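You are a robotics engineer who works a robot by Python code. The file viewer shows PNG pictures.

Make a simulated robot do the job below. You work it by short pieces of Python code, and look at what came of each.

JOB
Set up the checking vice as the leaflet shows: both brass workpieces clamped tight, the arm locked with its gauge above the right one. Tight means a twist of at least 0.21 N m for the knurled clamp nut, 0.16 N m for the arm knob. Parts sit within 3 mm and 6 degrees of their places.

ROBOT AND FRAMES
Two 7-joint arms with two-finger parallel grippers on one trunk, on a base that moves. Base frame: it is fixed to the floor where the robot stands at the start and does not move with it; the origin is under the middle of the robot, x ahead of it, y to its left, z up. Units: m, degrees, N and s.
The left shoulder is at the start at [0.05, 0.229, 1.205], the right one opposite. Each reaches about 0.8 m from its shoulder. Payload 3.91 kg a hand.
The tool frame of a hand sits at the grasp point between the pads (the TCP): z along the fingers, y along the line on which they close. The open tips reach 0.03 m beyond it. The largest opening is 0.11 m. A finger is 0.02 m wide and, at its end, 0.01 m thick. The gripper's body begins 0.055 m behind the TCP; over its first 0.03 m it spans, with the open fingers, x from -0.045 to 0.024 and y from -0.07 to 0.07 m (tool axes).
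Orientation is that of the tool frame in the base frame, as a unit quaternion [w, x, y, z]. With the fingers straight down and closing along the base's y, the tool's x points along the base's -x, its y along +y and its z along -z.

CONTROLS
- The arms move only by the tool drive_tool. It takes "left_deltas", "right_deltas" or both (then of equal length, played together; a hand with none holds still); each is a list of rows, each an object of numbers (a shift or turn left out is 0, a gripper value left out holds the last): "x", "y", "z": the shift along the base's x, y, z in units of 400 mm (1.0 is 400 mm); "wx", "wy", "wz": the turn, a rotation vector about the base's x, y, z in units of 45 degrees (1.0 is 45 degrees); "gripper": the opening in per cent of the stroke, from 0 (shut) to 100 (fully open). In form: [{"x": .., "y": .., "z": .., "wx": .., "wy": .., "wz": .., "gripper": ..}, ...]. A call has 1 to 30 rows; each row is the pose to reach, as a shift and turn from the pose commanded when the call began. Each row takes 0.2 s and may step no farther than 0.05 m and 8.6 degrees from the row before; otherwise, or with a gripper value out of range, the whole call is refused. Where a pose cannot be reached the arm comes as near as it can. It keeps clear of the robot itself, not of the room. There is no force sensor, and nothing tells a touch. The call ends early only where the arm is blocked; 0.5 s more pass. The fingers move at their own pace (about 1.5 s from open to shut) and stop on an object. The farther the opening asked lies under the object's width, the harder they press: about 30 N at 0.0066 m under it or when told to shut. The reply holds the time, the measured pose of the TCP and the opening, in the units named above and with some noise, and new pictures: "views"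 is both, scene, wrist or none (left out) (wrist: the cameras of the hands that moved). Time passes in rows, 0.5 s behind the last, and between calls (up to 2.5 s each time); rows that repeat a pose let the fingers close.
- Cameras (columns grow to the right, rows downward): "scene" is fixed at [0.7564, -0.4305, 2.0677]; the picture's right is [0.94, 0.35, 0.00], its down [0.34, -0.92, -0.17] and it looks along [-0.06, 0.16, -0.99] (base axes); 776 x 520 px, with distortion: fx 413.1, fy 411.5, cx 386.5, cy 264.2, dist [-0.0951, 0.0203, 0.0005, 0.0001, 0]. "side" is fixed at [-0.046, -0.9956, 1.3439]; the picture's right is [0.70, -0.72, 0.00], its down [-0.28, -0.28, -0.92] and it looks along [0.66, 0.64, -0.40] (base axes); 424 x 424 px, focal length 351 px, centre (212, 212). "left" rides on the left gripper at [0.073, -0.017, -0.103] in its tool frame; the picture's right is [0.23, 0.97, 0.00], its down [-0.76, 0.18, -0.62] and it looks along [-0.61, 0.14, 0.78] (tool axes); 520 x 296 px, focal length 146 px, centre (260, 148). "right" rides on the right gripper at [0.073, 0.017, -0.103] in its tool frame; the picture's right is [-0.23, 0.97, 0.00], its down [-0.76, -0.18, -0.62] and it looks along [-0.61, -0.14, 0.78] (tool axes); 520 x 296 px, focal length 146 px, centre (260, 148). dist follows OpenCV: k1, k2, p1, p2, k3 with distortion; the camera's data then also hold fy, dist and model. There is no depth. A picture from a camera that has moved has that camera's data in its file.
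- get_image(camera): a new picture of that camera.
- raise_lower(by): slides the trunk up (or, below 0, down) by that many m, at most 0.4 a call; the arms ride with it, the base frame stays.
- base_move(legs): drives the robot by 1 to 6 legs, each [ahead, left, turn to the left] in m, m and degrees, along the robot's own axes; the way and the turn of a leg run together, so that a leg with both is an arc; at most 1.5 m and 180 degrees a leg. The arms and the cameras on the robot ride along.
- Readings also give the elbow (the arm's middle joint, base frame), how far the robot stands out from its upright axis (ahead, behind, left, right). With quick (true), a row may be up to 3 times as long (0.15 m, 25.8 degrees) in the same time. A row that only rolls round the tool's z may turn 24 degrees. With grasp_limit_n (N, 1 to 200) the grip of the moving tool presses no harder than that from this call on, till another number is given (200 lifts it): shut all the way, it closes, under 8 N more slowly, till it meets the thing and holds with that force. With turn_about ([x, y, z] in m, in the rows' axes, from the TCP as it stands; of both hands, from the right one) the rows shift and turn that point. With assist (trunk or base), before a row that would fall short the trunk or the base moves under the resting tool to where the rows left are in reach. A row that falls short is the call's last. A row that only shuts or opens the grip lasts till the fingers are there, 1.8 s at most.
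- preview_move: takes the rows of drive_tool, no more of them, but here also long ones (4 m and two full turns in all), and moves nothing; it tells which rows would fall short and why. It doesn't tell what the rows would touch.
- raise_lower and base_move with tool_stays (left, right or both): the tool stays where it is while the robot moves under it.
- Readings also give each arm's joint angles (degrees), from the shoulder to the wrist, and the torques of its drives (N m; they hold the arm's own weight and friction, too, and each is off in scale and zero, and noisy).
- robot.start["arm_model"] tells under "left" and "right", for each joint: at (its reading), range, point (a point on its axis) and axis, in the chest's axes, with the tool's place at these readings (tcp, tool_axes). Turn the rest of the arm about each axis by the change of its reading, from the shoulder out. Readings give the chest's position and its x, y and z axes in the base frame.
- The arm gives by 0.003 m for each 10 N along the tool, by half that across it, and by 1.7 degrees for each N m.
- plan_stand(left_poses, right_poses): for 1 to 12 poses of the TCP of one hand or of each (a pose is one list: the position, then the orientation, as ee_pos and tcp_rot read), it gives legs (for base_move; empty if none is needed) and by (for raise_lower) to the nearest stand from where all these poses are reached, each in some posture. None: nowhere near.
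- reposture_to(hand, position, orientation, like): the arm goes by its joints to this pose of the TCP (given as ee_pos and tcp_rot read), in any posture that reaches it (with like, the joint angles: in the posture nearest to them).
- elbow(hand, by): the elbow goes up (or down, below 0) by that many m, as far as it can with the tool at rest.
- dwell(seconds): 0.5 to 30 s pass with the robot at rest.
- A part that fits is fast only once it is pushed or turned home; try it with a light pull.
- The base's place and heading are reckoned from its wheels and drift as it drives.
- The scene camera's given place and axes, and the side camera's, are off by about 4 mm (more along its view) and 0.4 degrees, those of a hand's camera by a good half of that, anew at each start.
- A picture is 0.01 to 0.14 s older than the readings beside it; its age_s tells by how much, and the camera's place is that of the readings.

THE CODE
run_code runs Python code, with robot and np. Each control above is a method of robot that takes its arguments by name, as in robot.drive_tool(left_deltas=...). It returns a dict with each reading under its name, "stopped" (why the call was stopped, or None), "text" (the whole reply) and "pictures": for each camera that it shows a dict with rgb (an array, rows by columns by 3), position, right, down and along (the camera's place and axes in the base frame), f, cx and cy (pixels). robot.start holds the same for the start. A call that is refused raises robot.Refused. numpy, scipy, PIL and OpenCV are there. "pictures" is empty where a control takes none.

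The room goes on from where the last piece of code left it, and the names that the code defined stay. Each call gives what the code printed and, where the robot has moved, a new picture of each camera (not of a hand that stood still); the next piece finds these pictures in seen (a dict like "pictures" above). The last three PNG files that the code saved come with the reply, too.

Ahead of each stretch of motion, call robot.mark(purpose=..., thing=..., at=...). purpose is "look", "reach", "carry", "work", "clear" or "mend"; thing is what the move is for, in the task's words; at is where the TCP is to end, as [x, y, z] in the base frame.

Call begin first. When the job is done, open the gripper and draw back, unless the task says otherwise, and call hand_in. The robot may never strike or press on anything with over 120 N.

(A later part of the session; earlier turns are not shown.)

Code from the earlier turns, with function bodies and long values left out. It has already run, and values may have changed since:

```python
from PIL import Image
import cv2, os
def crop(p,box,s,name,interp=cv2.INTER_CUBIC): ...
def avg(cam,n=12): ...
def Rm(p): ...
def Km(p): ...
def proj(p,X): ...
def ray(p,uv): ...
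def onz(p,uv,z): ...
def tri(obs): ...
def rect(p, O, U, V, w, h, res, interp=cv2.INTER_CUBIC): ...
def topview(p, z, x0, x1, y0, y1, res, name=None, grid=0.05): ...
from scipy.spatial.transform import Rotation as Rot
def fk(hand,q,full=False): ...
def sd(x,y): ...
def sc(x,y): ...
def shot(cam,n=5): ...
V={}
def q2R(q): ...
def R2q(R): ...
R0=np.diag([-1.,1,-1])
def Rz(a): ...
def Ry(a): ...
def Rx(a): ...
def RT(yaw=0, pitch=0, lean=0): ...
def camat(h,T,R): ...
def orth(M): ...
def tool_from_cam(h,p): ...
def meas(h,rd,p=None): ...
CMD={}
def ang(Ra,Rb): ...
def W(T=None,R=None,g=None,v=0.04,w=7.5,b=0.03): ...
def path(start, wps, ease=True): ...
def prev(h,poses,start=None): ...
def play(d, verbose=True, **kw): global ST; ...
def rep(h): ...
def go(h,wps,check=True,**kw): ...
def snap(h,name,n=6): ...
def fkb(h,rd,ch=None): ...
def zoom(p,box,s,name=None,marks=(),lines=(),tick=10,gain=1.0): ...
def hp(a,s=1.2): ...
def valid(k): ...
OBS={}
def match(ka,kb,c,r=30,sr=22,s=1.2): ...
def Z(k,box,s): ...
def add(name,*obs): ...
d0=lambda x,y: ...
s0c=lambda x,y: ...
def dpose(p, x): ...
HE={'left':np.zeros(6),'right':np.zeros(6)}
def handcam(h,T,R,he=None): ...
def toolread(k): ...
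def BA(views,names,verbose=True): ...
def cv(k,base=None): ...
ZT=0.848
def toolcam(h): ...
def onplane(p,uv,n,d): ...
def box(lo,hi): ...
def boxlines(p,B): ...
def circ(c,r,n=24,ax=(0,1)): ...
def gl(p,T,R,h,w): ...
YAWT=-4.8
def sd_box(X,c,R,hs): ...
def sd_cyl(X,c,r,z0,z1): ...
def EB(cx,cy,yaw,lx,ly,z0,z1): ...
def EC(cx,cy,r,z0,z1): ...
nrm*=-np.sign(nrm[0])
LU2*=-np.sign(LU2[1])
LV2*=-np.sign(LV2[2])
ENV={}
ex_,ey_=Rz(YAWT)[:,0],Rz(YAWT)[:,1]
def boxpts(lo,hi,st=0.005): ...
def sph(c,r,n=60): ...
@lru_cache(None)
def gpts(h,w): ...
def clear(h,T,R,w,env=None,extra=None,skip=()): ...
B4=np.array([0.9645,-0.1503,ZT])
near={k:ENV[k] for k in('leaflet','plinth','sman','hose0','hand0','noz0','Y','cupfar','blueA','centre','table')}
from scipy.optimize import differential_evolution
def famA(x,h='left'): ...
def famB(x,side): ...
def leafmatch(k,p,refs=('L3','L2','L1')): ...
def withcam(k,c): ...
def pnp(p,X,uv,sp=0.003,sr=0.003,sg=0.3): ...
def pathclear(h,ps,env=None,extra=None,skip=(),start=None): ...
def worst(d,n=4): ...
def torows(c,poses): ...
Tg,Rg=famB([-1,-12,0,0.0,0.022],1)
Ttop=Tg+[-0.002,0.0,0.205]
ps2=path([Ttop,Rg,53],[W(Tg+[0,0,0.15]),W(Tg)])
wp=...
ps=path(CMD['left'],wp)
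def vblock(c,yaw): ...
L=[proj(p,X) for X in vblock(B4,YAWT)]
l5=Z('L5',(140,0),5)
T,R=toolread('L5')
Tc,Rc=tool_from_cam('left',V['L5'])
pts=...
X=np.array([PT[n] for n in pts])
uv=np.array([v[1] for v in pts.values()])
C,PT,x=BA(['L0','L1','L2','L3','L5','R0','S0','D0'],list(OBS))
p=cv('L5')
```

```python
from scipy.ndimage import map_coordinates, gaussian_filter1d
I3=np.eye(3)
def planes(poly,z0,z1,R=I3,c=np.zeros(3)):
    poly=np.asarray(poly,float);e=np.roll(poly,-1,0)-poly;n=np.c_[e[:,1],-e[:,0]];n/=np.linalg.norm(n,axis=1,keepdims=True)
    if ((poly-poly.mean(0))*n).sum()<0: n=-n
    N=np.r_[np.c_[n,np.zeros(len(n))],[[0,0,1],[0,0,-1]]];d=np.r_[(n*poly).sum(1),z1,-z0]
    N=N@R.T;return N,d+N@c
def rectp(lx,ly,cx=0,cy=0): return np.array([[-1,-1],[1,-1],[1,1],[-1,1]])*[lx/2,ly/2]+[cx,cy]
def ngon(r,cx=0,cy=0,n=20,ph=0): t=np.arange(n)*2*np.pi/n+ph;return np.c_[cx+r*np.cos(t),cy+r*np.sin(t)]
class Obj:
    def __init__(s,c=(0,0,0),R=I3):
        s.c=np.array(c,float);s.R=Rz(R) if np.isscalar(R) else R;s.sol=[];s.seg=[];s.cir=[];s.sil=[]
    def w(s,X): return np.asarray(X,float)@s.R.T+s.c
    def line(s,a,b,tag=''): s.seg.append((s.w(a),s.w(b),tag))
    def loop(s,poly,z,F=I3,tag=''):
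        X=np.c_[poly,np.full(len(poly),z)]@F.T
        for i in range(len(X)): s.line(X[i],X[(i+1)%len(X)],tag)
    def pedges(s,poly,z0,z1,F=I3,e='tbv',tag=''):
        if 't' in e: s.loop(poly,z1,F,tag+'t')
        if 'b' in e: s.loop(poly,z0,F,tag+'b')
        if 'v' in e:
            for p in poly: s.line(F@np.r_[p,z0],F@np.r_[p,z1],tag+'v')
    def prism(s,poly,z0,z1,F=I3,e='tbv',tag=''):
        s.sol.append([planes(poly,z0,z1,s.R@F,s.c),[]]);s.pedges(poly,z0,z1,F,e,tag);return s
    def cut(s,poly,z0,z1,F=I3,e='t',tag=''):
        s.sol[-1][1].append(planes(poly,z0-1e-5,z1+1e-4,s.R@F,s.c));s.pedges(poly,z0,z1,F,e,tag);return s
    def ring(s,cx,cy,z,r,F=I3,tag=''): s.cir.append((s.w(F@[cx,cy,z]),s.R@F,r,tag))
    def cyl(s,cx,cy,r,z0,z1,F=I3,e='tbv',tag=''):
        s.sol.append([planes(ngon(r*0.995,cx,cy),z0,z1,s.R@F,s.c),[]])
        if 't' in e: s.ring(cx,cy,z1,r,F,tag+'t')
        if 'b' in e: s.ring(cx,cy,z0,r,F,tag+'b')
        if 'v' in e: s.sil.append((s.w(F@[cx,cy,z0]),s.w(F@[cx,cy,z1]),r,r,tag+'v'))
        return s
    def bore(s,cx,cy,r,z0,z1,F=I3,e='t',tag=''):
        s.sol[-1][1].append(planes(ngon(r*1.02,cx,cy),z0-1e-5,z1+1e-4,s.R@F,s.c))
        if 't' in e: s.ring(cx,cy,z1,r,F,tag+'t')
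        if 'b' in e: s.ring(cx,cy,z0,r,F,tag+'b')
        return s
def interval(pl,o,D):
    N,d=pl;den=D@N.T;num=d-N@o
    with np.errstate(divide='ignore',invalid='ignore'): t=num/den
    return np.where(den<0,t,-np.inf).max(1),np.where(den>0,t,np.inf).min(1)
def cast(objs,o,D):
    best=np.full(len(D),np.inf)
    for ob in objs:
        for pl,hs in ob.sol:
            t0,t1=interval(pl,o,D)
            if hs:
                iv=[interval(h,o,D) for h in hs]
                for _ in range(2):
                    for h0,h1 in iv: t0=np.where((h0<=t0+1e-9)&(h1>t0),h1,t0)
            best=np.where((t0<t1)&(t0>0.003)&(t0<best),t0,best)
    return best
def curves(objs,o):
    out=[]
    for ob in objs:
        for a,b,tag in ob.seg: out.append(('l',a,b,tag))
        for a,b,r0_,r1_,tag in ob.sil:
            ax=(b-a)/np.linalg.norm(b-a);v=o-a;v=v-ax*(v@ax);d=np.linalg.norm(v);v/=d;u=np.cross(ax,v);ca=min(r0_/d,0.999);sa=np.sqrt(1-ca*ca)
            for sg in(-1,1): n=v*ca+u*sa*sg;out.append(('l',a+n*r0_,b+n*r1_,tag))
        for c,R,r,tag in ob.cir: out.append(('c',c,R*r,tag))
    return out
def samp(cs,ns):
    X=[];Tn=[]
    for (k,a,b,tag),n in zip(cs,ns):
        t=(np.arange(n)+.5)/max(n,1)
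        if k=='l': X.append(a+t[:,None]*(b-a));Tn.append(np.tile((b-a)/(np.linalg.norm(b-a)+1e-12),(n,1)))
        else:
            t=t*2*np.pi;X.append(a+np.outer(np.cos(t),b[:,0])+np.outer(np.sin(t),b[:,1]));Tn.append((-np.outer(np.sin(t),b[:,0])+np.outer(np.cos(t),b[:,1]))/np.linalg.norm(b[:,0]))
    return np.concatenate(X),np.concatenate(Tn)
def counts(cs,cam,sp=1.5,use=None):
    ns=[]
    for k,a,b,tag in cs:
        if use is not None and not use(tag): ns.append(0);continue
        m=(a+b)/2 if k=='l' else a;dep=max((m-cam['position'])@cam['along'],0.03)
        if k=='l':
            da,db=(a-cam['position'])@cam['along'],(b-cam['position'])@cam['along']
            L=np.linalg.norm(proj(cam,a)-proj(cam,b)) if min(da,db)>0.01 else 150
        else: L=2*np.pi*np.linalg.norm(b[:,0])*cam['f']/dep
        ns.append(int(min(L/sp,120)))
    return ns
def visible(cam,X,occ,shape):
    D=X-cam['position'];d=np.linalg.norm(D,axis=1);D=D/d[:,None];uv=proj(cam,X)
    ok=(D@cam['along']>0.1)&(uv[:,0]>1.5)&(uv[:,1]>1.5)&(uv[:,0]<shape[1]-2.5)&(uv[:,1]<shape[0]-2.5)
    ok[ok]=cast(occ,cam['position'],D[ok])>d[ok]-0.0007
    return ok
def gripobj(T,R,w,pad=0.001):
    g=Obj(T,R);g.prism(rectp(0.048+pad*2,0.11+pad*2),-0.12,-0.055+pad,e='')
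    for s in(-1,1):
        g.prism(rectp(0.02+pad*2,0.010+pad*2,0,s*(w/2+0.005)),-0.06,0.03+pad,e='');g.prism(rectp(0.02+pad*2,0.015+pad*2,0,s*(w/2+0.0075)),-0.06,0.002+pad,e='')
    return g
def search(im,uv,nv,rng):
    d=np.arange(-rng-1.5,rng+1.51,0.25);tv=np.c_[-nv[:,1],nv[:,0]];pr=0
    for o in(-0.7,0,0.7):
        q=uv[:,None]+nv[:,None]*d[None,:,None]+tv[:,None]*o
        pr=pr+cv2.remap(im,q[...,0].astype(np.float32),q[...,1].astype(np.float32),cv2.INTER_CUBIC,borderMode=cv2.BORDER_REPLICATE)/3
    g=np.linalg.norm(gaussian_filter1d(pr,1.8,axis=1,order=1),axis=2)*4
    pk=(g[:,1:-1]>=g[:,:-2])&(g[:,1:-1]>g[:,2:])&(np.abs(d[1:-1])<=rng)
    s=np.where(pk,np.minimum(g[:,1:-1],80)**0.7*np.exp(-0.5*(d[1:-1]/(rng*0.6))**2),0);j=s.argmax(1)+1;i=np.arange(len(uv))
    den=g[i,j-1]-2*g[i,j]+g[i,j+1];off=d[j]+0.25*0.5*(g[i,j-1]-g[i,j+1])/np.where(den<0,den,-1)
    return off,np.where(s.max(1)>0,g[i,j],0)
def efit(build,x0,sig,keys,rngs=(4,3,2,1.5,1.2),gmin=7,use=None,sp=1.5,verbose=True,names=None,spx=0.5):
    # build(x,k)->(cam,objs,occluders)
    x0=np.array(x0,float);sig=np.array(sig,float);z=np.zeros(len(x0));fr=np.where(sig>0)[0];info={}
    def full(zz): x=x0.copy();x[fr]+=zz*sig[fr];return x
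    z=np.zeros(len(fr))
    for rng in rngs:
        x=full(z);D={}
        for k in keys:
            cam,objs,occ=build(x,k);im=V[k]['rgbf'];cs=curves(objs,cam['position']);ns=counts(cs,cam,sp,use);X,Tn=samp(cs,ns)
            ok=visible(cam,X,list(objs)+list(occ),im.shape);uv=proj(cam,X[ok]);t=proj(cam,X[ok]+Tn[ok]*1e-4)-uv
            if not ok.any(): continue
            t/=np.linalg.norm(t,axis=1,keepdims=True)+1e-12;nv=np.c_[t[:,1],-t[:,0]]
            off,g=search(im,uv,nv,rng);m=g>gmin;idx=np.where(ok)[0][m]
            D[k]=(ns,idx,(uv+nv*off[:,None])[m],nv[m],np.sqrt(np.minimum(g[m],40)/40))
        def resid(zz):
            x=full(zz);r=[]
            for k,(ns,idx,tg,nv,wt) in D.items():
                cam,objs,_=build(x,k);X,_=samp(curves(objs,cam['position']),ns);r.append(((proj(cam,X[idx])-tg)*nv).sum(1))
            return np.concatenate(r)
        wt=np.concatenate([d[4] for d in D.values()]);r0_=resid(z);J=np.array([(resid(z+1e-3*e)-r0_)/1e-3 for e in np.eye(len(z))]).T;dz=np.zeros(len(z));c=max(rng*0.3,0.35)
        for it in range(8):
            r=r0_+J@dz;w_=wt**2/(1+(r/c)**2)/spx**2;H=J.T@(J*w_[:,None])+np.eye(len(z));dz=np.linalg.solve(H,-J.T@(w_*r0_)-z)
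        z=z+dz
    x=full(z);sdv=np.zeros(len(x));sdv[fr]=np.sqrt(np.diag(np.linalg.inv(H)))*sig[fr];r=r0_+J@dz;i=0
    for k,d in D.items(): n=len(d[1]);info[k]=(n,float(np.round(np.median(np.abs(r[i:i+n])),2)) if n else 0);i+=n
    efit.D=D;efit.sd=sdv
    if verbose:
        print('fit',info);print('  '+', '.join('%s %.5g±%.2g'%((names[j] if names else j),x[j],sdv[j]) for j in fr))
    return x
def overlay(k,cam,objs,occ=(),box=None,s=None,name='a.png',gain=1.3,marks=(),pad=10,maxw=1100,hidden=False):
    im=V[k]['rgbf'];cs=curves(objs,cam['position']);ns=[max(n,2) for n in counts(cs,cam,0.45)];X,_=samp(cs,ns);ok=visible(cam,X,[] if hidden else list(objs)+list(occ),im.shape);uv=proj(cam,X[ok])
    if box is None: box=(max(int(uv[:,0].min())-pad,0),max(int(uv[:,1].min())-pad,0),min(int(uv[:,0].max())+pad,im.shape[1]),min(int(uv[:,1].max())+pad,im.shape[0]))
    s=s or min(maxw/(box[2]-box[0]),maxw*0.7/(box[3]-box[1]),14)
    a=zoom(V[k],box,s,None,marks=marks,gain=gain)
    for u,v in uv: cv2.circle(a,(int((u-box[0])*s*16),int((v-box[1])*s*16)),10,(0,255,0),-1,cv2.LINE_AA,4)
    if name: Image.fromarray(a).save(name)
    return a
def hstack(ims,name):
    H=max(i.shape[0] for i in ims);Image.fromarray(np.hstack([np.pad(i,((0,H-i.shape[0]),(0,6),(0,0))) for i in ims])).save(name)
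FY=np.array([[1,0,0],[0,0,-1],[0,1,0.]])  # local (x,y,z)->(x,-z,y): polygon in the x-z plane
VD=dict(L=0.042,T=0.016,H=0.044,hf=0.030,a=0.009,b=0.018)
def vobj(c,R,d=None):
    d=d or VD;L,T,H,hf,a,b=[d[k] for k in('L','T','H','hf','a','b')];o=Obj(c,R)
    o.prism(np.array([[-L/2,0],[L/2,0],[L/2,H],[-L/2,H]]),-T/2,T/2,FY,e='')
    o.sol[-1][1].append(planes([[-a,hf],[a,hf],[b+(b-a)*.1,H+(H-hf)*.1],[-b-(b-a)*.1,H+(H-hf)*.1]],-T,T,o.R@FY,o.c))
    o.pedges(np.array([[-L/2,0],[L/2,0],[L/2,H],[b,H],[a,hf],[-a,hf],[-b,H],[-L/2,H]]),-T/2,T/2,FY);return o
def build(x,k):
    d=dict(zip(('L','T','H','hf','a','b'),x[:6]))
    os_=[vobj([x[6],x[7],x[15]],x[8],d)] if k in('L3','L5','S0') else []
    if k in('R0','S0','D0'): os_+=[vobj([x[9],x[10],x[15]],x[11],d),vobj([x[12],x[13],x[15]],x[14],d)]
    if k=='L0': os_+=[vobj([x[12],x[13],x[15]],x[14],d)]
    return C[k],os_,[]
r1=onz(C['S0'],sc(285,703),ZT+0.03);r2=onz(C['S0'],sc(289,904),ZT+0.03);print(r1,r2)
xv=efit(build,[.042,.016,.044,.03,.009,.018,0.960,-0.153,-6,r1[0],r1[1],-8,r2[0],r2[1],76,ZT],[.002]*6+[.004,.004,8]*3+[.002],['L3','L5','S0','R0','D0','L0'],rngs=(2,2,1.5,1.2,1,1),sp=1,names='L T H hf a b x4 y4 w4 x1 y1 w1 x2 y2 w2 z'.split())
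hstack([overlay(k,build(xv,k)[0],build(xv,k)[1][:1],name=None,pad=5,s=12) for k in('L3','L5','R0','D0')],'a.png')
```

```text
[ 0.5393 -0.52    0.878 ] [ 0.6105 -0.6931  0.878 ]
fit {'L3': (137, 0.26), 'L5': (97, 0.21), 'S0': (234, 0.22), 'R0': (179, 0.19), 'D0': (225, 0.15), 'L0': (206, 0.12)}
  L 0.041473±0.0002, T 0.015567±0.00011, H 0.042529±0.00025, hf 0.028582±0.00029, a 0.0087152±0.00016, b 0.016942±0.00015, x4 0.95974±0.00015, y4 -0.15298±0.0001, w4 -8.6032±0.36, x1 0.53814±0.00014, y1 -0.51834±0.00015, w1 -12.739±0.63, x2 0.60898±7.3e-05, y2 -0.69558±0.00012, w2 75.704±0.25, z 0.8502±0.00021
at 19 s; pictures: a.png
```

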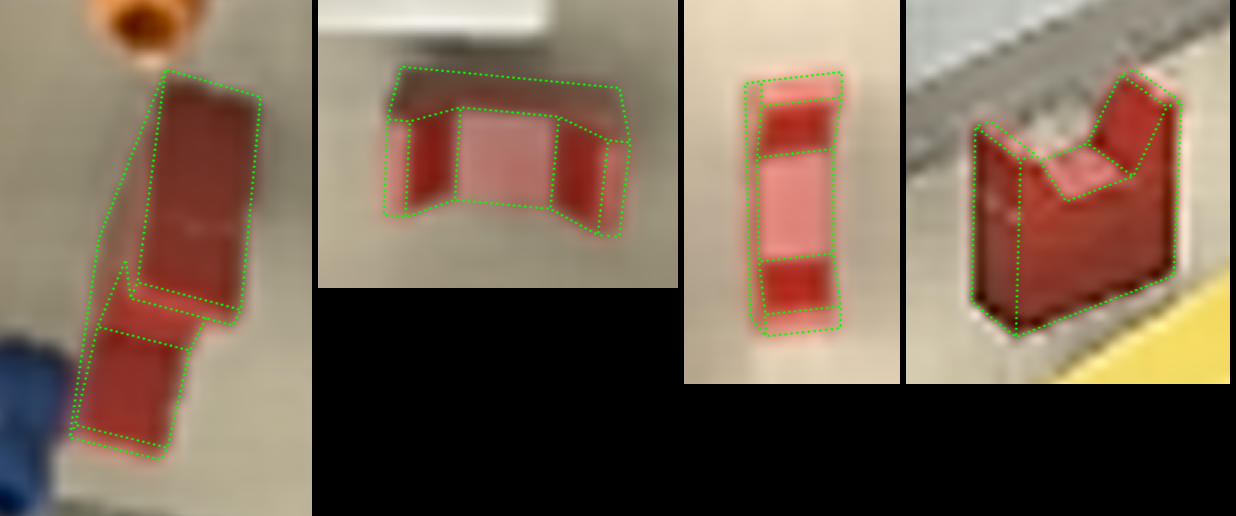

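```python
HE['left']=x[:6].copy();HE['right']=x[6:12].copy();ZT=0.8495
VD=dict(L=0.0418,T=0.0157,H=0.043,hf=0.029,a=0.0087,b=0.017);B4=np.array([0.9597,-0.153,ZT])
def build(x,k):
    o=Obj();o.cyl(x[0],x[1],x[2],1.02,1.16,e='v');return C[k],[o],[]
xh=efit(build,[0.9315,-0.0838,0.0125],[.003,.003,.002],['L5','L1','L2','D0'],rngs=(5,4,3,3),names='x y r'.split())
overlay('L5',*build(xh,'L5'),box=(0,0,300,140),s=3.5)
cL=PT['lfBL']+LU2*0.2105-LV2*0.151-nrm*0.002
c=PT['plBR']-ex_*0.04+ey_*0.123;ENV['plinth']=EB(c[0],c[1],YAWT,0.08,0.246,ZT,0.929)
c=PT['mBRt']-ex_*0.02+ey_*0.11;ENV['sman']=EB(c[0],c[1],YAWT,0.041,0.221,0.928,0.9635)
ENV['hose0']=EC(xh[0],xh[1],0.0135,0.96,1.18)
c=onz(C['L5'],l5(724,440)[1],0.862);print(c);ENV['cupfar']=EC(c[0],c[1],0.0125,ZT,0.882)
near={k:ENV[k] for k in near}
def famB2(x):
    ln,dy,a,s=x;R=Rz(YAWT+dy)@Rx(-ln)@Rz(-90)@R0;tip=B4+Rz(YAWT)@np.array([a,s,0.022]);return tip-R[:,2]*0.03,R
def cost(x):
    T,R=famB2(x);return -min(clear('left',T,R,0.058,near).values())*1e3+0.03*abs(x[1]+4)+0.3*abs(x[0])+100*abs(x[3])
s=differential_evolution(cost,[(-2,2),(-20,0),(-.001,.0035),(-.002,.002)],seed=0,maxiter=20,popsize=8,polish=False)
Tg,Rg=famB2(s.x);print(s.x,Tg,worst(clear('left',Tg,Rg,0.058,near)))
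for z in np.arange(0.92,1.1,0.02):
    best=max([(min(clear('left',np.array([xx,yy,z]),Rg,0.058,near).values())-0.1*np.hypot(xx-Tg[0],yy-Tg[1]),xx,yy) for xx in np.arange(0.961,0.9665,0.001) for yy in np.arange(-0.156,-0.148,0.001)])
    print(round(z,2),np.round(best,4),worst(clear('left',np.array([best[1],best[2],z]),Rg,0.058,near),3))
```

```text
fit {'L5': (102, 0.24), 'L1': (37, 0.48), 'L2': (142, 0.19), 'D0': (48, 0.69)}
  x 0.93344±4.6e-05, y -0.081487±3.2e-05, r 0.011889±2.4e-05
[ 1.0211 -0.1733  0.862 ]
[ -1.0742 -15.0693   0.0034  -0.002 ] [ 0.9628 -0.1558  0.9015] [('sman', 8.6), ('hose0', 8.7), ('leaflet', 8.8), ('cupfar', 9.5)]
0.92 [ 0.0091  0.963  -0.154 ] [('hose0', 9.3), ('leaflet', 9.4), ('plinth', 9.4)]
0.94 [ 0.0078  0.962  -0.152 ] [('leaflet', 8.2), ('plinth', 8.2), ('hose0', 8.6)]
0.96 [ 0.0069  0.961  -0.151 ] [('plinth', 7.4), ('leaflet', 7.5), ('hose0', 7.8)]
0.98 [ 0.0102  0.965  -0.148 ] [('leaflet', 11.0), ('hose0', 12.5), ('sman', 16.5)]
1.0 [ 0.0106  0.965  -0.148 ] [('leaflet', 11.4), ('hose0', 12.5), ('sman', 17.8)]
1.02 [ 0.0126  0.966  -0.148 ] [('hose0', 13.5), ('leaflet', 13.7), ('noz0', 30.7)]
1.04 [ 0.0126  0.966  -0.148 ] [('hose0', 13.5), ('leaflet', 20.9), ('noz0', 27.2)]
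1.06 [ 0.0126  0.966  -0.148 ] [('hose0', 13.5), ('noz0', 18.9), ('leaflet', 23.7)]
1.08 [ 0.0159  0.966  -0.15  ] [('hose0', 16.6), ('noz0', 20.6), ('leaflet', 29.5)]
1.1 [ 0.0242  0.961  -0.156 ] [('hose0', 24.3), ('noz0', 26.6), ('leaflet', 30.7)]
at 19 s; pictures: a.png
```

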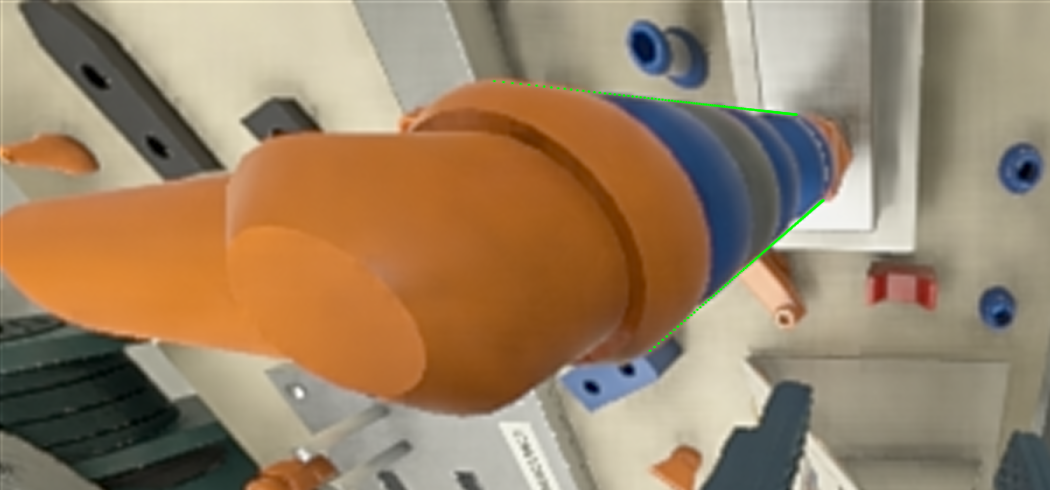

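```python
Tg,Rg=famB2([-0.7,-13.8,0.0025,-0.001])
wp=[W([0.9645,-0.1495,1.05],Rg,v=0.02),W([0.9635,-0.1498,0.985],v=0.018),W([0.9625,-0.1518,0.945],v=0.012)]
ps=path(CMD['left'],wp);print(len(ps),pathclear('left',ps))
go('left',wp)
q=snap('left','L6');T,R=toolread('L6');print('cam-derived',tool_from_cam('left',q)[0])
C['L6']=handcam('left',T,R)
overlay('L6',C['L6'],[vobj(B4,-8.6)],[gripobj(T,R,q['g'])],box=(170,10,360,160),s=6);
```

```text
11 [('leaflet', 7.8, 9), ('hose0', 7.9, 10), ('plinth', 8.4, 9), ('sman', 19.5, 6), ('noz0', 21.6, 2)]
left t 21.5 pos [ 0.9631 -0.1508  0.9449] err mm [ 0.6  1.  -0.1] rot err [-0.08 -0.2  -0.21] grip 0.0579
   q [87.3, 21.6, -104.0, 33.8, -79.5, 79.5, 91.6] tau [17.36, -1.08, 3.2, -0.32, -0.12, -0.12, -0.01] elbow [0.679, -0.0672, 1.1833] chest [0.288, -0.3397, 1.2044]
cam-derived [ 0.9617 -0.1531  0.9463]
at 22 s; pictures: scene, left, side, a.png
```

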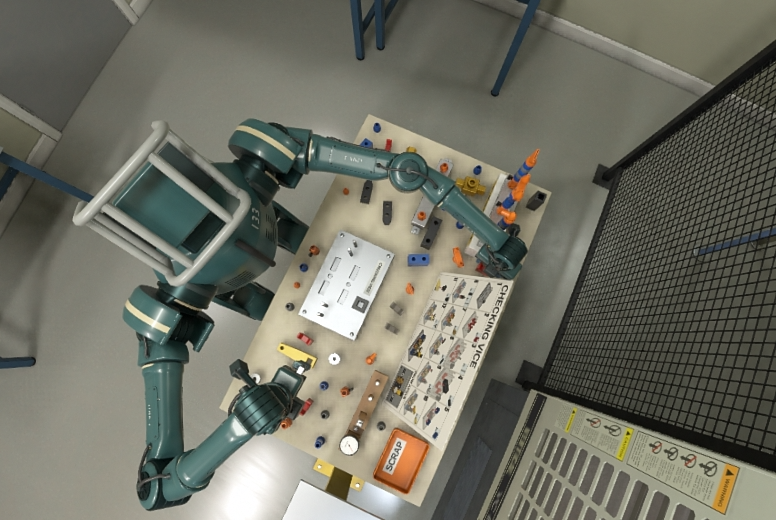

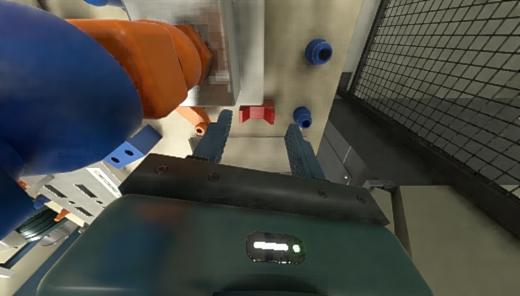

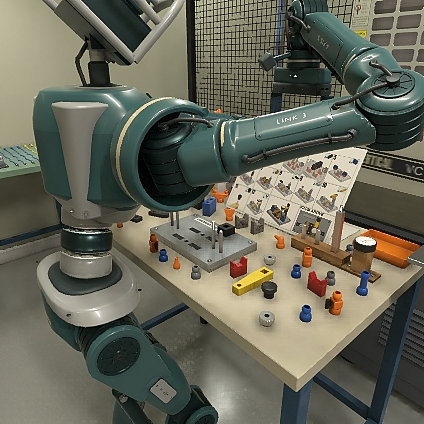

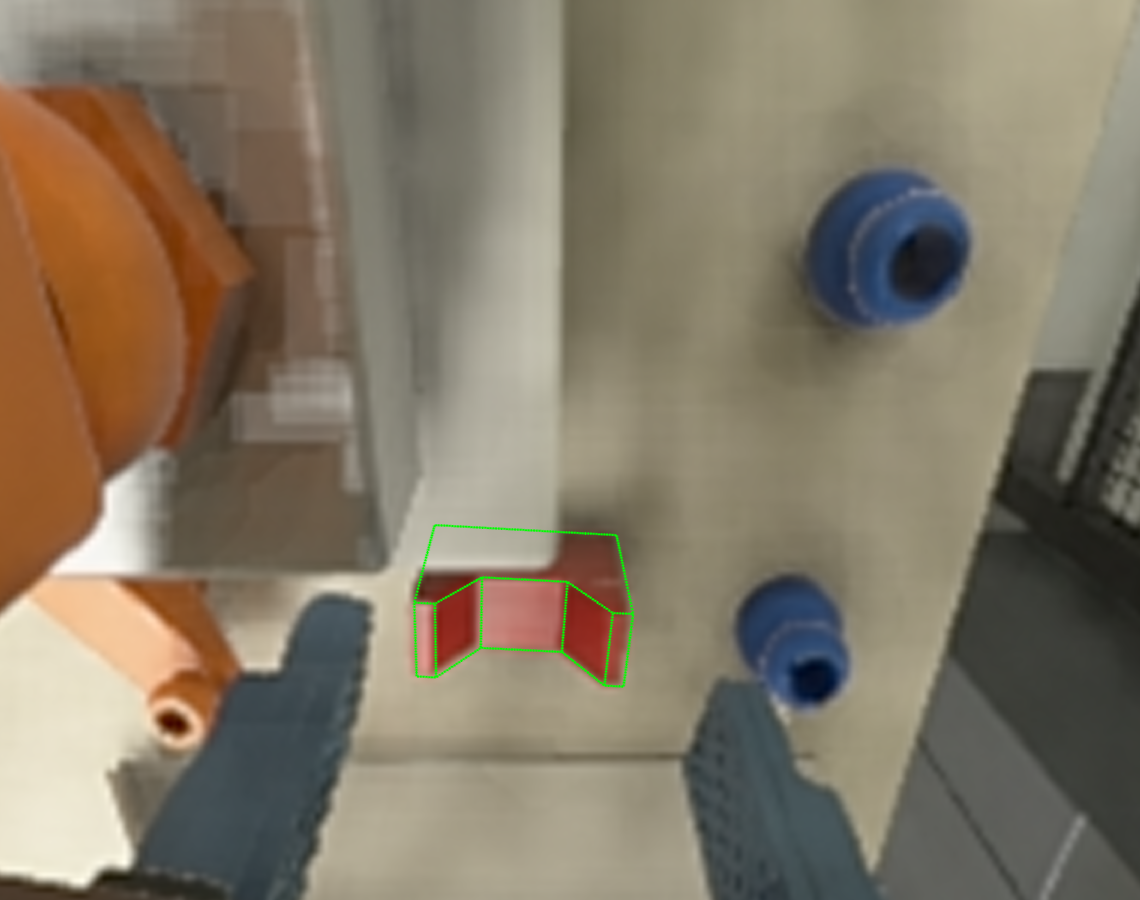

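```python
Tg2=np.array([0.9602,-0.1538,0.9015]);print(worst(clear('left',Tg2,Rg,0.056,near)))
wp=[W([0.9612,-0.1536,0.915],v=0.012,g=51),W(Tg2,v=0.008)]
ps=path(CMD['left'],wp);ps+=[(Tg2,Rg,30.)]
play({'left':ps})
q=snap('left','L7');T,R=toolread('L7');C['L7']=handcam('left',T,R)
overlay('L7',C['L7'],[vobj([T[0],T[1],ZT],YAWT-13.8)],[gripobj(T,R,q['g'])],box=(200,70,330,175),s=8);
```

```text
[('hose0', 5.2), ('sman', 7.5), ('plinth', 10.5), ('leaflet', 11.7)]
left t 23.5 pos [ 0.9611 -0.1511  0.9017] err mm [0.9 2.7 0.2] rot err [ 0.02 -0.13  0.05] grip 0.0434
   q [82.8, 19.8, -104.0, 30.4, -79.8, 75.7, 90.4] tau [16.98, -1.1, 2.8, -0.7, -0.07, -0.03, -0.02] elbow [0.6771, -0.08, 1.1629] chest [0.2879, -0.3396, 1.2044]
at 24 s; pictures: scene, left, side, a.png
```

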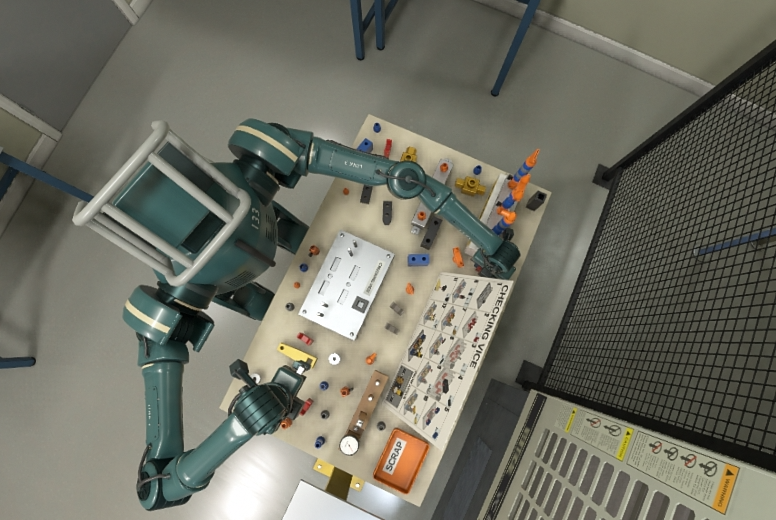

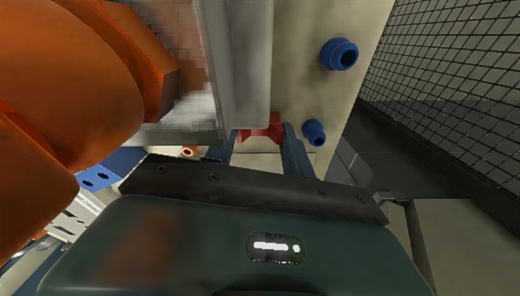

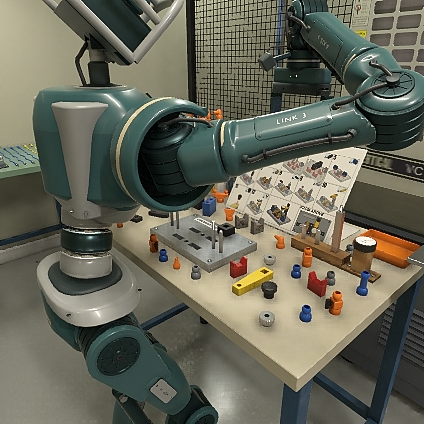

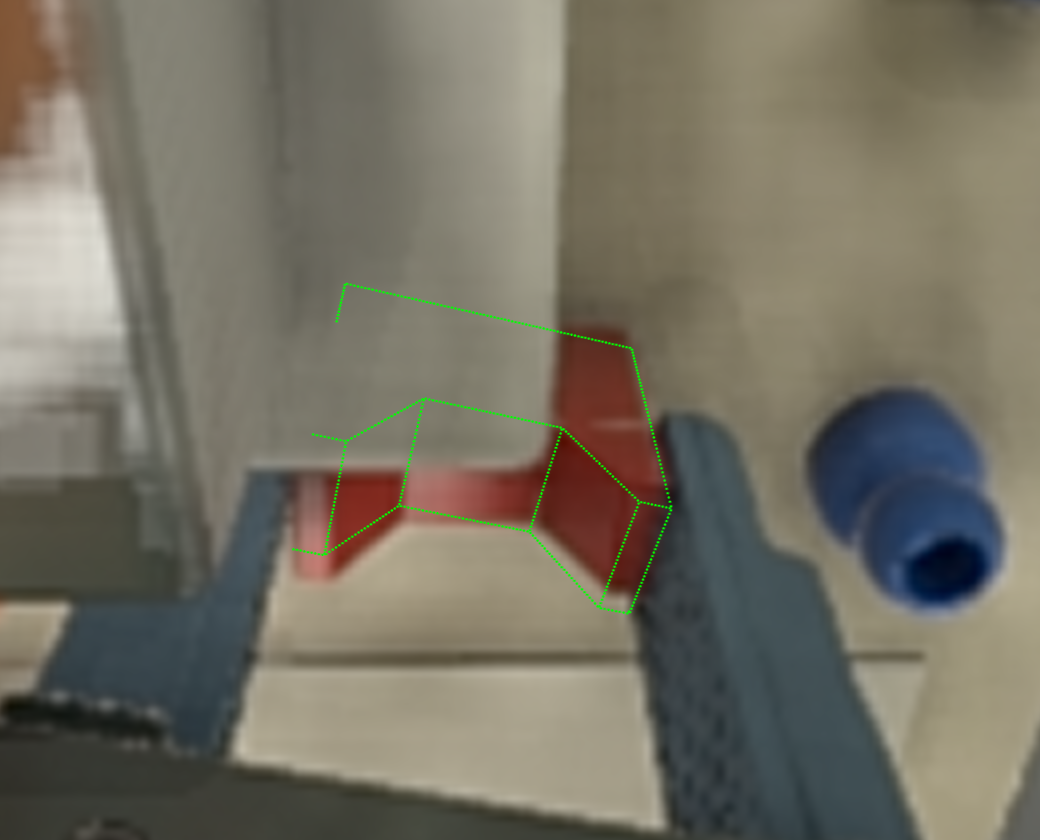

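```python
PN='x y z yaw Lx Ly Th wl pd ps pw pl pdep hr s1 s2 sr h1 h2 kx ko kh ki lbx lby lbw lbl'.split()
PD=dict(zip(PN,[0.5945,-0.3285,0.8735,-4.8,0.18,0.28,0.024,-0.025,0.03,0.039,0.0175,0.0435,0.008,0.0055,0.083,0.113,0.004,0.084,0.066,0.0635,0.039,0.02,0.017,0.066,0.04,0.024,0.11]))
def plate(d=None,pockets=(0,1,2,3),holes=(0,1),studs=True,socket=True,floor=False):
    d=d or PD;o=Obj([d['x'],d['y'],d['z']],d['yaw'])
    o.prism(rectp(d['Lx'],d['Ly']),-d['Th'],0,tag='P')
    for i,(a,b) in enumerate([(-1,1),(1,1),(-1,-1),(1,-1)]):  # 0 LF,1 LB,2 RF,3 RB
        if i in pockets: o.cut(rectp(d['pw'],d['pl'],d['wl']+a*d['pd'],b*d['ps']),-d['pdep'],0,e='tb' if floor else 't',tag='K')
    for i,a in enumerate((-1,1)):
        if i in holes: o.bore(d['wl']+a*d['pd'],0,d['hr'],-0.012,0,tag='H')
    o.loop(rectp(d['lbw'],d['lbl'],d['lbx'],d['lby']),0.0002,tag='L')
    if studs:
        for b in(-1,1):
            o.cyl(d['wl'],b*d['s1'],d['sr'],0,d['h1']-0.005,e='bv',tag='S');o.cyl(d['wl'],b*d['s2'],d['sr'],0,d['h2']-0.005,e='bv',tag='S')
    if socket:
        o.prism(rectp(d['ko'],d['ko'],d['kx'],-d['ps']),0,d['kh'],tag='C');o.cut(rectp(d['ki'],d['ki'],d['kx'],-d['ps']),0,d['kh'],tag='I')
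    return o
def pw(px,py,pz=0,d=None): d=d or PD;return np.array([d['x'],d['y'],d['z']])+Rz(d['yaw'])@[px,py,pz]
def toplate(X,d=None): d=d or PD;return (np.asarray(X)-[d['x'],d['y'],d['z']])@Rz(d['yaw'])
for n in 'pFL pBL pBR pFR hF hB labFL labBL labFR labBR Lin Lout Rin Rout kFR kFL kBL kBR'.split(): print(n,np.round(toplate(PT[n])*1e3,1),end=' ')
C['R1']=handcam('right',*toolread('R1'))
def gocc(k): return [gripobj(*toolread(k),V[k].get('g',0.11))] if V[k]['cam'] in HE else []
def build(x,k):
    d=dict(zip(PN,x));c=dpose(C[k],x[len(PN):]) if k=='R1' else C[k];return c,[plate(d)],gocc(k)
sg=[.002,.002,.002,.5]+[.002]*13+[0,0]+[.002]*8;sg[PN.index('pdep')]=0
xp=efit(build,[PD[n] for n in PN]+[0]*6,sg+[.003]*3+[.003]*3,['L0','R0','R1','S0','D0'],rngs=(2.5,2,1.5,1.2,1),names=PN+['d']*6)
hstack([overlay(k,*build(xp,k),name=None,pad=4,maxw=780) for k in('L0','R0')],'a.png')
```

```text
pFL [-88.8 140.9  -2.9] pBL [ 90.8 140.    2.8] pBR [  90.  -139.7   -1.9] pFR [ -90.7 -139.7   -5.7] hF [-54.7   0.8  -1.5] hB [ 5.2  0.8 -0.6] labFL [ 54.7 105.5   0.1] labBL [ 78.  106.    0.5] labFR [55.1 -5.2 -3.6] labBR [76.2 -4.8 -1. ] Lin [-24.9  83.7  83.9] Lout [-24.6 113.   65.4] Rin [-25.  -82.4  82.7] Rout [ -25.5 -111.6   65.4] kFR [ 45.6 -58.7  18.8] kFL [ 45.4 -19.6  20.9] kBL [ 82.2 -19.6  21. ] kBR [ 82.3 -58.3  20.1] fit {'L0': (560, 0.19), 'R0': (592, 0.17), 'R1': (471, 0.12), 'S0': (523, 0.15), 'D0': (523, 0.15)}
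  x 0.5943±8.8e-05, y -0.32825±6.2e-05, z 0.87272±0.00011, yaw -5.0172±0.031, Lx 0.17978±0.00017, Ly 0.27951±0.00016, Th 0.023487±0.00026, wl -0.024388±9.9e-05, pd 0.030835±7e-05, ps 0.038833±9.8e-05, pw 0.018517±0.00014, pl 0.04329±0.00027, hr 0.0063989±0.00017, s1 0.082614±0.00022, s2 0.11272±0.00025, sr 0.0045731±6.2e-05, kx 0.063742±0.00014, ko 0.037299±0.00017, kh 0.023755±0.00027, ki 0.016453±0.00035, lbx 0.065699±0.00013, lby 0.036683±0.00036, lbw 0.022479±0.00019, lbl 0.11327±0.00069, d 0.00028113±0.0011, d 0.00068016±0.0008, d -0.0015028±0.00096, d -0.00050806±0.0019, d 0.00081472±0.0024, d 0.00040985±0.0011
at 24 s; pictures: a.png
```

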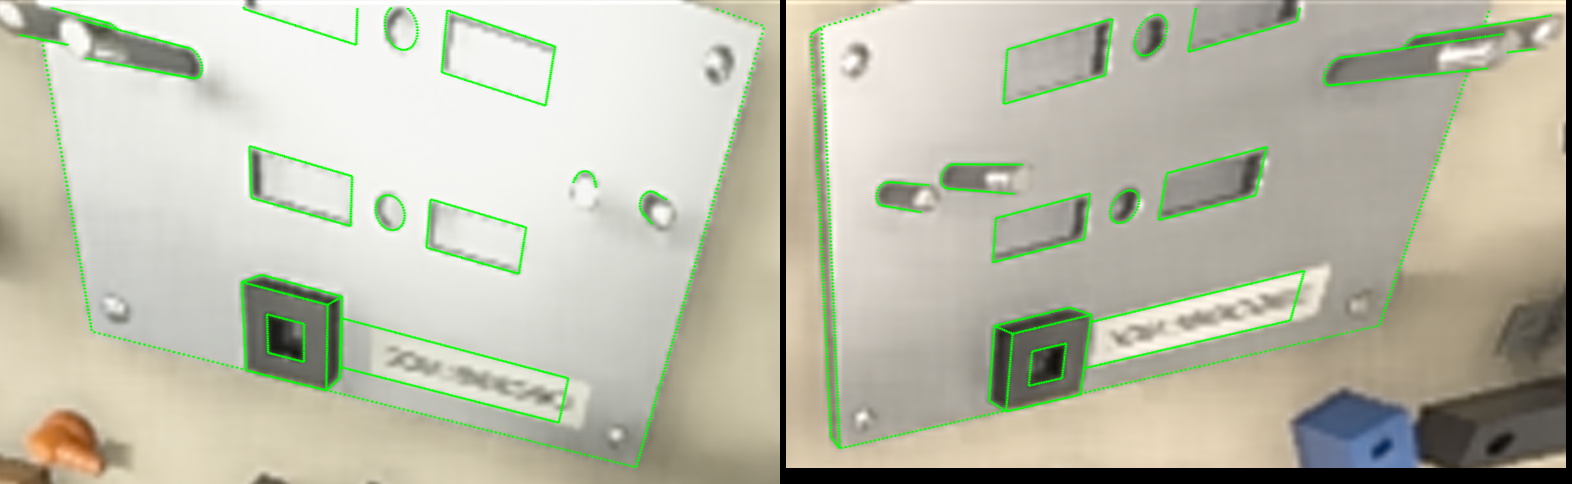

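```python
PD.update(dict(zip(PN,xp)));PD.update(lby=0.0503,lbl=0.111)
SC=C['S0']
def sxy(x,y,z): return onz(SC,sc(x,y),z)
for n,(x_,y_,z_,r_,h_) in dict(cupFL=(502,68,.86,.013,.034),noz1c=(408,259,.86,.01,.04),valveF=(313,437,.865,.02,.055),cupF=(281,488,.86,.013,.034),noz2c=(261,540,.86,.01,.04),greyF=(240,605,.86,.013,.034),
   cupR1=(343,842,.86,.013,.034),valveR1=(406,860,.865,.022,.055),cupR2=(184,895,.86,.013,.034),greyR=(345,928,.86,.013,.034),valveR2=(228,953,.865,.022,.055),tubeR=(331,1009,.86,.014,.06),elb=(481,766,.865,.024,.042),
   fan=(599,550,.87,.02,.045),greyB=(514,962,.86,.013,.034),cupM=(704,302,.86,.013,.034),cupL=(802,196,.86,.013,.034),gv1=(559,611,.88,.024,.044),gv2=(545,670,.88,.024,.044),
   nut1=(133,821,.869,.016,.021),nut2=(373,762,.869,.016,.021),knob=(225,801,.88,.018,.032),gauge=(417,1020,.94,.027,.092),post=(448,959,1.007,.012,.16),pin1=(502,835,.92,.005,.072),pin2=(481,880,.92,.005,.072)).items():
    c=sxy(x_,y_,z_);ENV[n]=EC(c[0],c[1],r_,ZT,ZT+h_);print(n,np.round(c[:2],4),end=' ')
def EBp(p0,p1,z,wd,h):
    a=sxy(*p0,z);b=sxy(*p1,z);c=(a+b)/2;yw=np.degrees(np.arctan2(*(b-a)[1::-1]));print(np.round(c[:2],4),round(yw,1),round(np.linalg.norm(b-a),4),end='; ');return EB(c[0],c[1],yw,np.linalg.norm(b-a),wd,ZT,ZT+h)
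print()
for n,a in dict(manif=((712,168),(622,362),.88,.045,.06),holder=((517,803),(432,1000),.87,.042,.035),blueB=((470,103),(440,150),.894,.028,.046),R3=((537,103),(529,148),.89,.016,.043),R1=((265,690),(306,714),.89,.016,.043),R2=((303,884),(272,926),.89,.016,.043),
   strapA=((477,225),(463,294),.86,.026,.013),strapB=((533,288),(531,358),.86,.026,.013),brassA=((606,127),(579,213),.875,.046,.052),brassB=((739,232),(827,256),.875,.046,.052),arm=((206,726),(316,776),.869,.034,.02)).items():
    print(n,end=' ');ENV[n]=EBp(*a)
ENV['plate']=EB(PD['x'],PD['y'],PD['yaw'],0.18,0.28,ZT,PD['z'])
for b in(-1,1):
    for i,(s_,h_) in enumerate(((0.083,0.084),(0.113,0.066))):
        c=pw(PD['wl'],b*s_);ENV['stud%s%d'%('L' if b>0 else 'R',i)]=EC(c[0],c[1],0.0046,PD['z'],PD['z']+h_)
c=pw(PD['kx'],-PD['ps']);ENV['socket']=EB(c[0],c[1],PD['yaw'],0.038,0.038,PD['z'],PD['z']+0.024)
def POCK(i): a,b=[(-1,1),(1,1),(-1,-1),(1,-1)][i];return pw(PD['wl']+a*PD['pd'],b*PD['ps'])
held=boxpts((-.012,-.022,.009),(.012,.022,.052))
tgt=POCK(1)+[0,0,0.052+0.02]
wp=[W([0.9615,-0.1535,0.925],v=0.012),W([0.9625,-0.1518,0.96],v=0.015),W([0.964,-0.150,1.0],v=0.02),W([0.9645,-0.151,1.06],v=0.025),W([0.962,-0.158,1.118],v=0.025,b=0.012),W([0.88,-0.168,1.12],RT(240),v=0.035),W([0.70,-0.25,1.06],RT(185),v=0.045),W(tgt+[0.012,0.0,0.045],RT(165),v=0.04),W(tgt,v=0.02)]
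ps=path(CMD['left'],wp);print('\n',len(ps),pathclear('left',[(a,b,40) for a,b,_ in ps],extra=held,skip=('table',),start=[CMD['left'][0],Rg,40]),prev('left',ps))
```

```text
cupFL [0.5053 0.1766] noz1c [ 0.4884 -0.0589] valveF [ 0.4667 -0.2672] cupF [ 0.4545 -0.3256] noz2c [ 0.4551 -0.381 ] greyF [ 0.4594 -0.4479] cupR1 [ 0.636 -0.625] valveR1 [ 0.6985 -0.6193] cupR2 [ 0.5108 -0.7247] greyR [ 0.6661 -0.6993] valveR2 [ 0.5708 -0.7586] tubeR [ 0.6801 -0.7738] elb [ 0.7351 -0.5124] fan [ 0.7721 -0.2786] greyB [ 0.8268 -0.6739] cupM [0.7893 0.    ] cupL [0.8497 0.1458] gv1 [ 0.7554 -0.3486] gv2 [ 0.7617 -0.4061] nut1 [ 0.4409 -0.6758] nut2 [ 0.6372 -0.5437] knob [ 0.5195 -0.6253] gauge [ 0.7594 -0.7339] post [ 0.7663 -0.6609] pin1 [ 0.7751 -0.5603] pin2 [ 0.771  -0.6042] 
manif [0.7415 0.0196] -95.0 0.2288; holder [ 0.7727 -0.6318] -93.7 0.198; blueB [0.4898 0.0813] -100.1 0.0603; R3 [0.5639 0.111 ] -79.5 0.0511; R1 [ 0.5416 -0.5181] -9.6 0.0454; R2 [ 0.611  -0.6918] -106.3 0.0476; strapA [ 0.5486 -0.0377] -80.5 0.0762; strapB [ 0.6316 -0.0805] -71.8 0.0744; brassA [0.6361 0.092 ] -87.0 0.1001; brassB [0.8456 0.0816] 3.9 0.093; arm [ 0.5323 -0.5712] -3.6 0.1171; 
 27 [('hose0', 5.6, 0), ('leaflet', 7.1, 4), ('sman', 7.4, 0), ('plinth', 9.9, 5), ('cupfar', 19.0, 1)] every row is in reach
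at 24 s; pictures: scene, side
```

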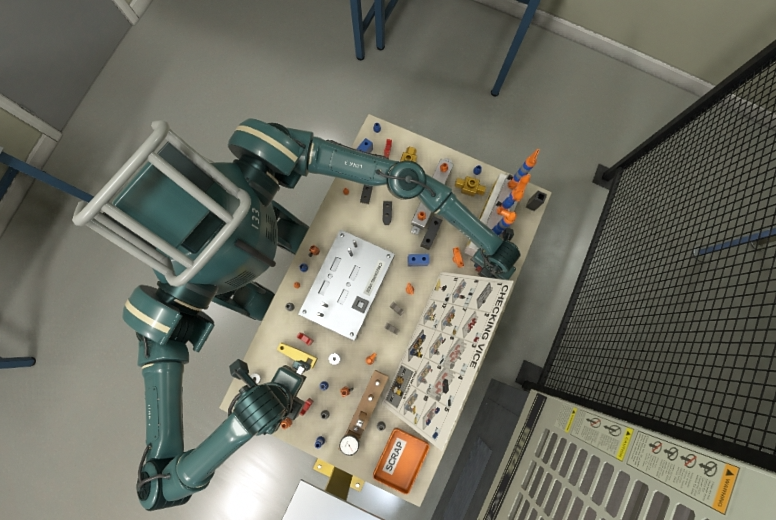

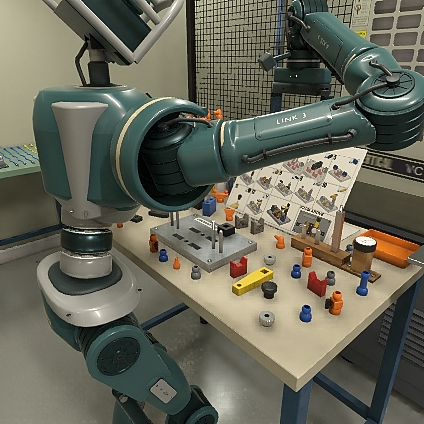

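```python
robot.mark(purpose="carry",thing="red V-block to the left rear pocket",at=[float(v) for v in POCK(1)+[0,0,0.044]])
wp[4]=W([0.962,-0.158,1.13],v=0.025,b=0.012);wp[5]=W([0.88,-0.168,1.128],RT(240),v=0.035)
go('left',wp)
q=snap('left','L8');T,R=toolread('L8');C['L8']=handcam('left',T,R)
overlay('L8',C['L8'],[plate(),vobj(T+[0,0,-0.052],85)],gocc('L8'),box=(100,0,440,190),s=4.5);
```

```text
left t 29.5 pos [ 0.604  -0.2895  0.9442] err mm [-0.1  0.6 -0.5] rot err [-0.27 -0.31 -0.06] grip 0.0416
   q [94.2, 34.1, -109.6, 130.1, -99.0, 74.5, 90.3] tau [10.73, -0.64, 5.09, 1.52, -0.05, -0.1, -0.05] elbow [0.6593, -0.0028, 1.2146] chest [0.2879, -0.3396, 1.204]
at 30 s; pictures: scene, left, side, a.png
```

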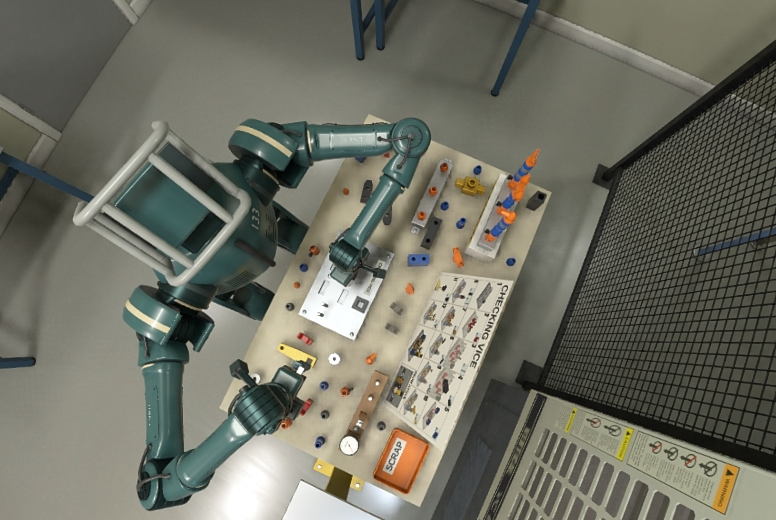

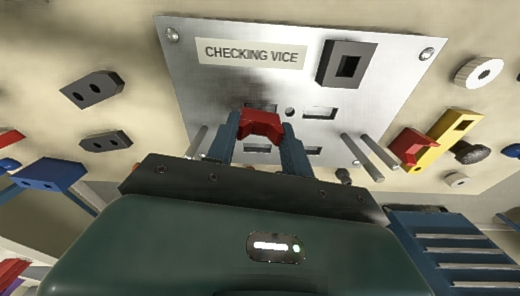

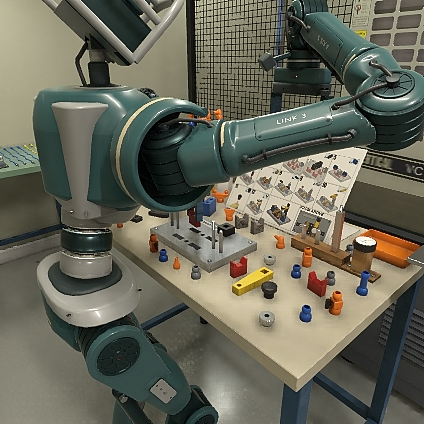

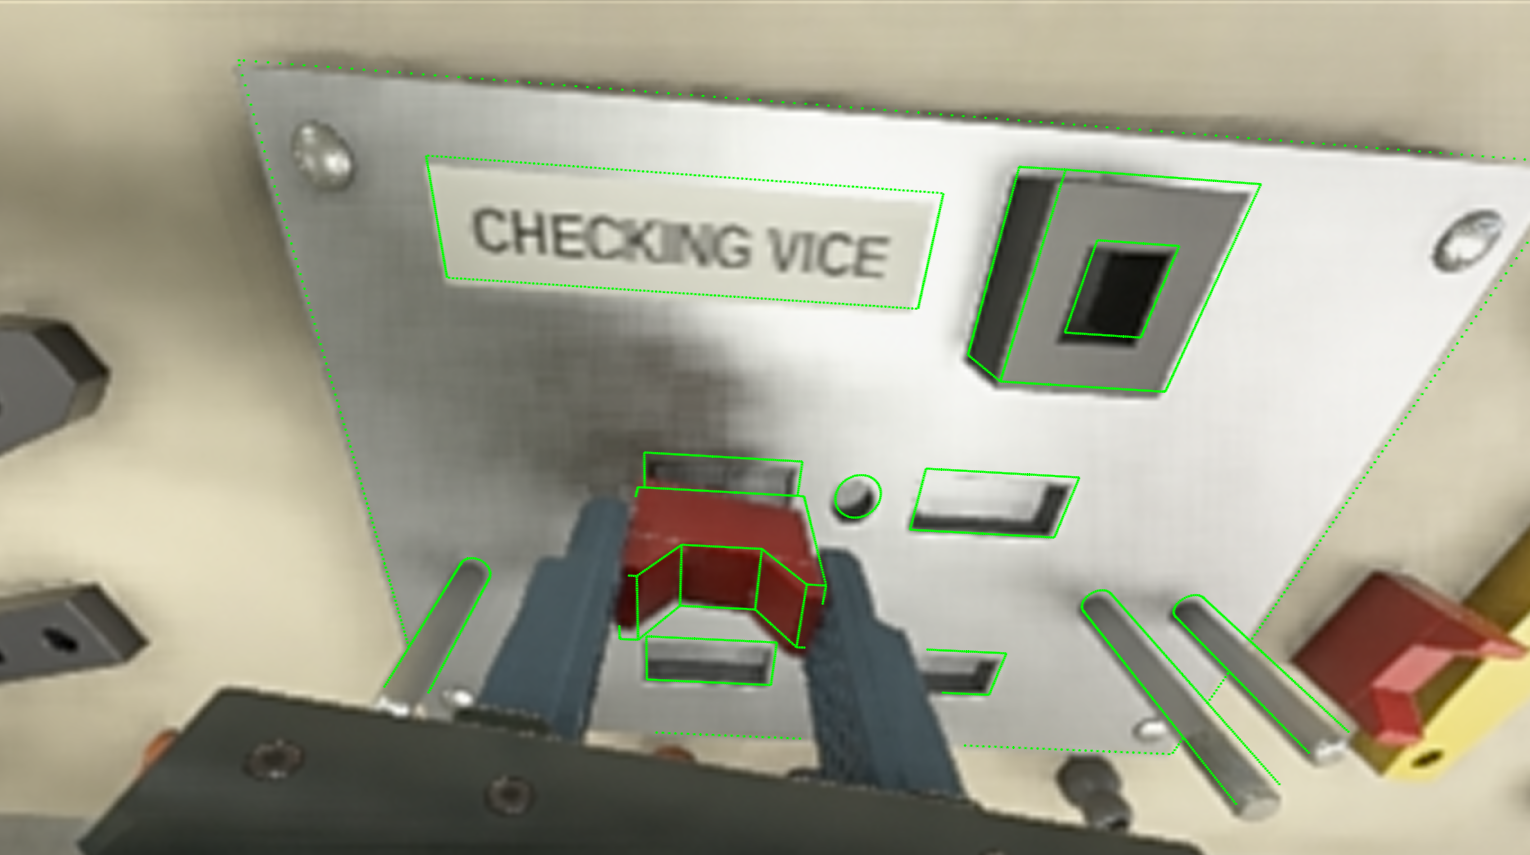

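```python
def build(x,k):
    d=dict(zip(PN,x));n=len(PN)
    c=dpose(C[k],x[n:n+6]) if k=='R1' else dpose(C[k],x[n+6:n+12]) if k=='L8' else C[k]
    occ=gocc(k)+([vobj(toolread(k)[0]+[0,0,-0.052],75,dict(VD,L=.046,T=.02))] if k=='L8' else [])
    return c,[plate(d,floor=(k=='L8'))],occ
sg=[.002,.002,.002,.5]+[.002]*13+[0,0]+[.002]*8
xp=efit(build,[PD[n] for n in PN]+[0]*12,sg+[.002]*3+[.002]*3+[.002]*6,['L0','R0','R1','S0','D0','L8'],rngs=(3,2.5,2,1.5,1.2,1),names=PN+['d']*12)
a=overlay('L8',*build(xp,'L8'),box=(225,60,365,165),s=10,name='a.png')
zoom(V['L8'],(225,85,345,160),12,'b.png',gain=1.5);
```

```text
fit {'L0': (574, 0.22), 'R0': (607, 0.18), 'R1': (487, 0.13), 'S0': (533, 0.16), 'D0': (526, 0.15), 'L8': (1184, 0.13)}
  x 0.59447±7.2e-05, y -0.32817±5.9e-05, z 0.87266±0.0001, yaw -5.0264±0.028, Lx 0.1801±0.00014, Ly 0.27937±0.00015, Th 0.023527±0.00026, wl -0.024548±7.7e-05, pd 0.030933±5.5e-05, ps 0.039121±6.7e-05, pw 0.017985±0.00012, pl 0.043271±0.00018, pdep 0.012953±0.00026, hr 0.0062948±0.00012, s1 0.082819±0.00012, s2 0.11294±0.00011, sr 0.0045613±3.5e-05, kx 0.063538±8.1e-05, ko 0.037375±8e-05, kh 0.024166±0.00016, ki 0.01691±0.00013, lbx 0.06535±7.9e-05, lby 0.050032±0.0001, lbw 0.022156±8.2e-05, lbl 0.11035±0.00019, d 0.00012012±0.00077, d 0.00085793±0.00062, d -0.0016232±0.00076, d -0.00063177±0.0015, d 0.00043758±0.0017, d 0.00036316±0.00099, d 0.00099975±0.00019, d -0.00086145±0.00017, d 0.00014165±0.00016, d -0.002492±0.00065, d -0.0013455±0.00099, d 0.00032432±0.00056
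at 30 s; pictures: a.png, b.png
```

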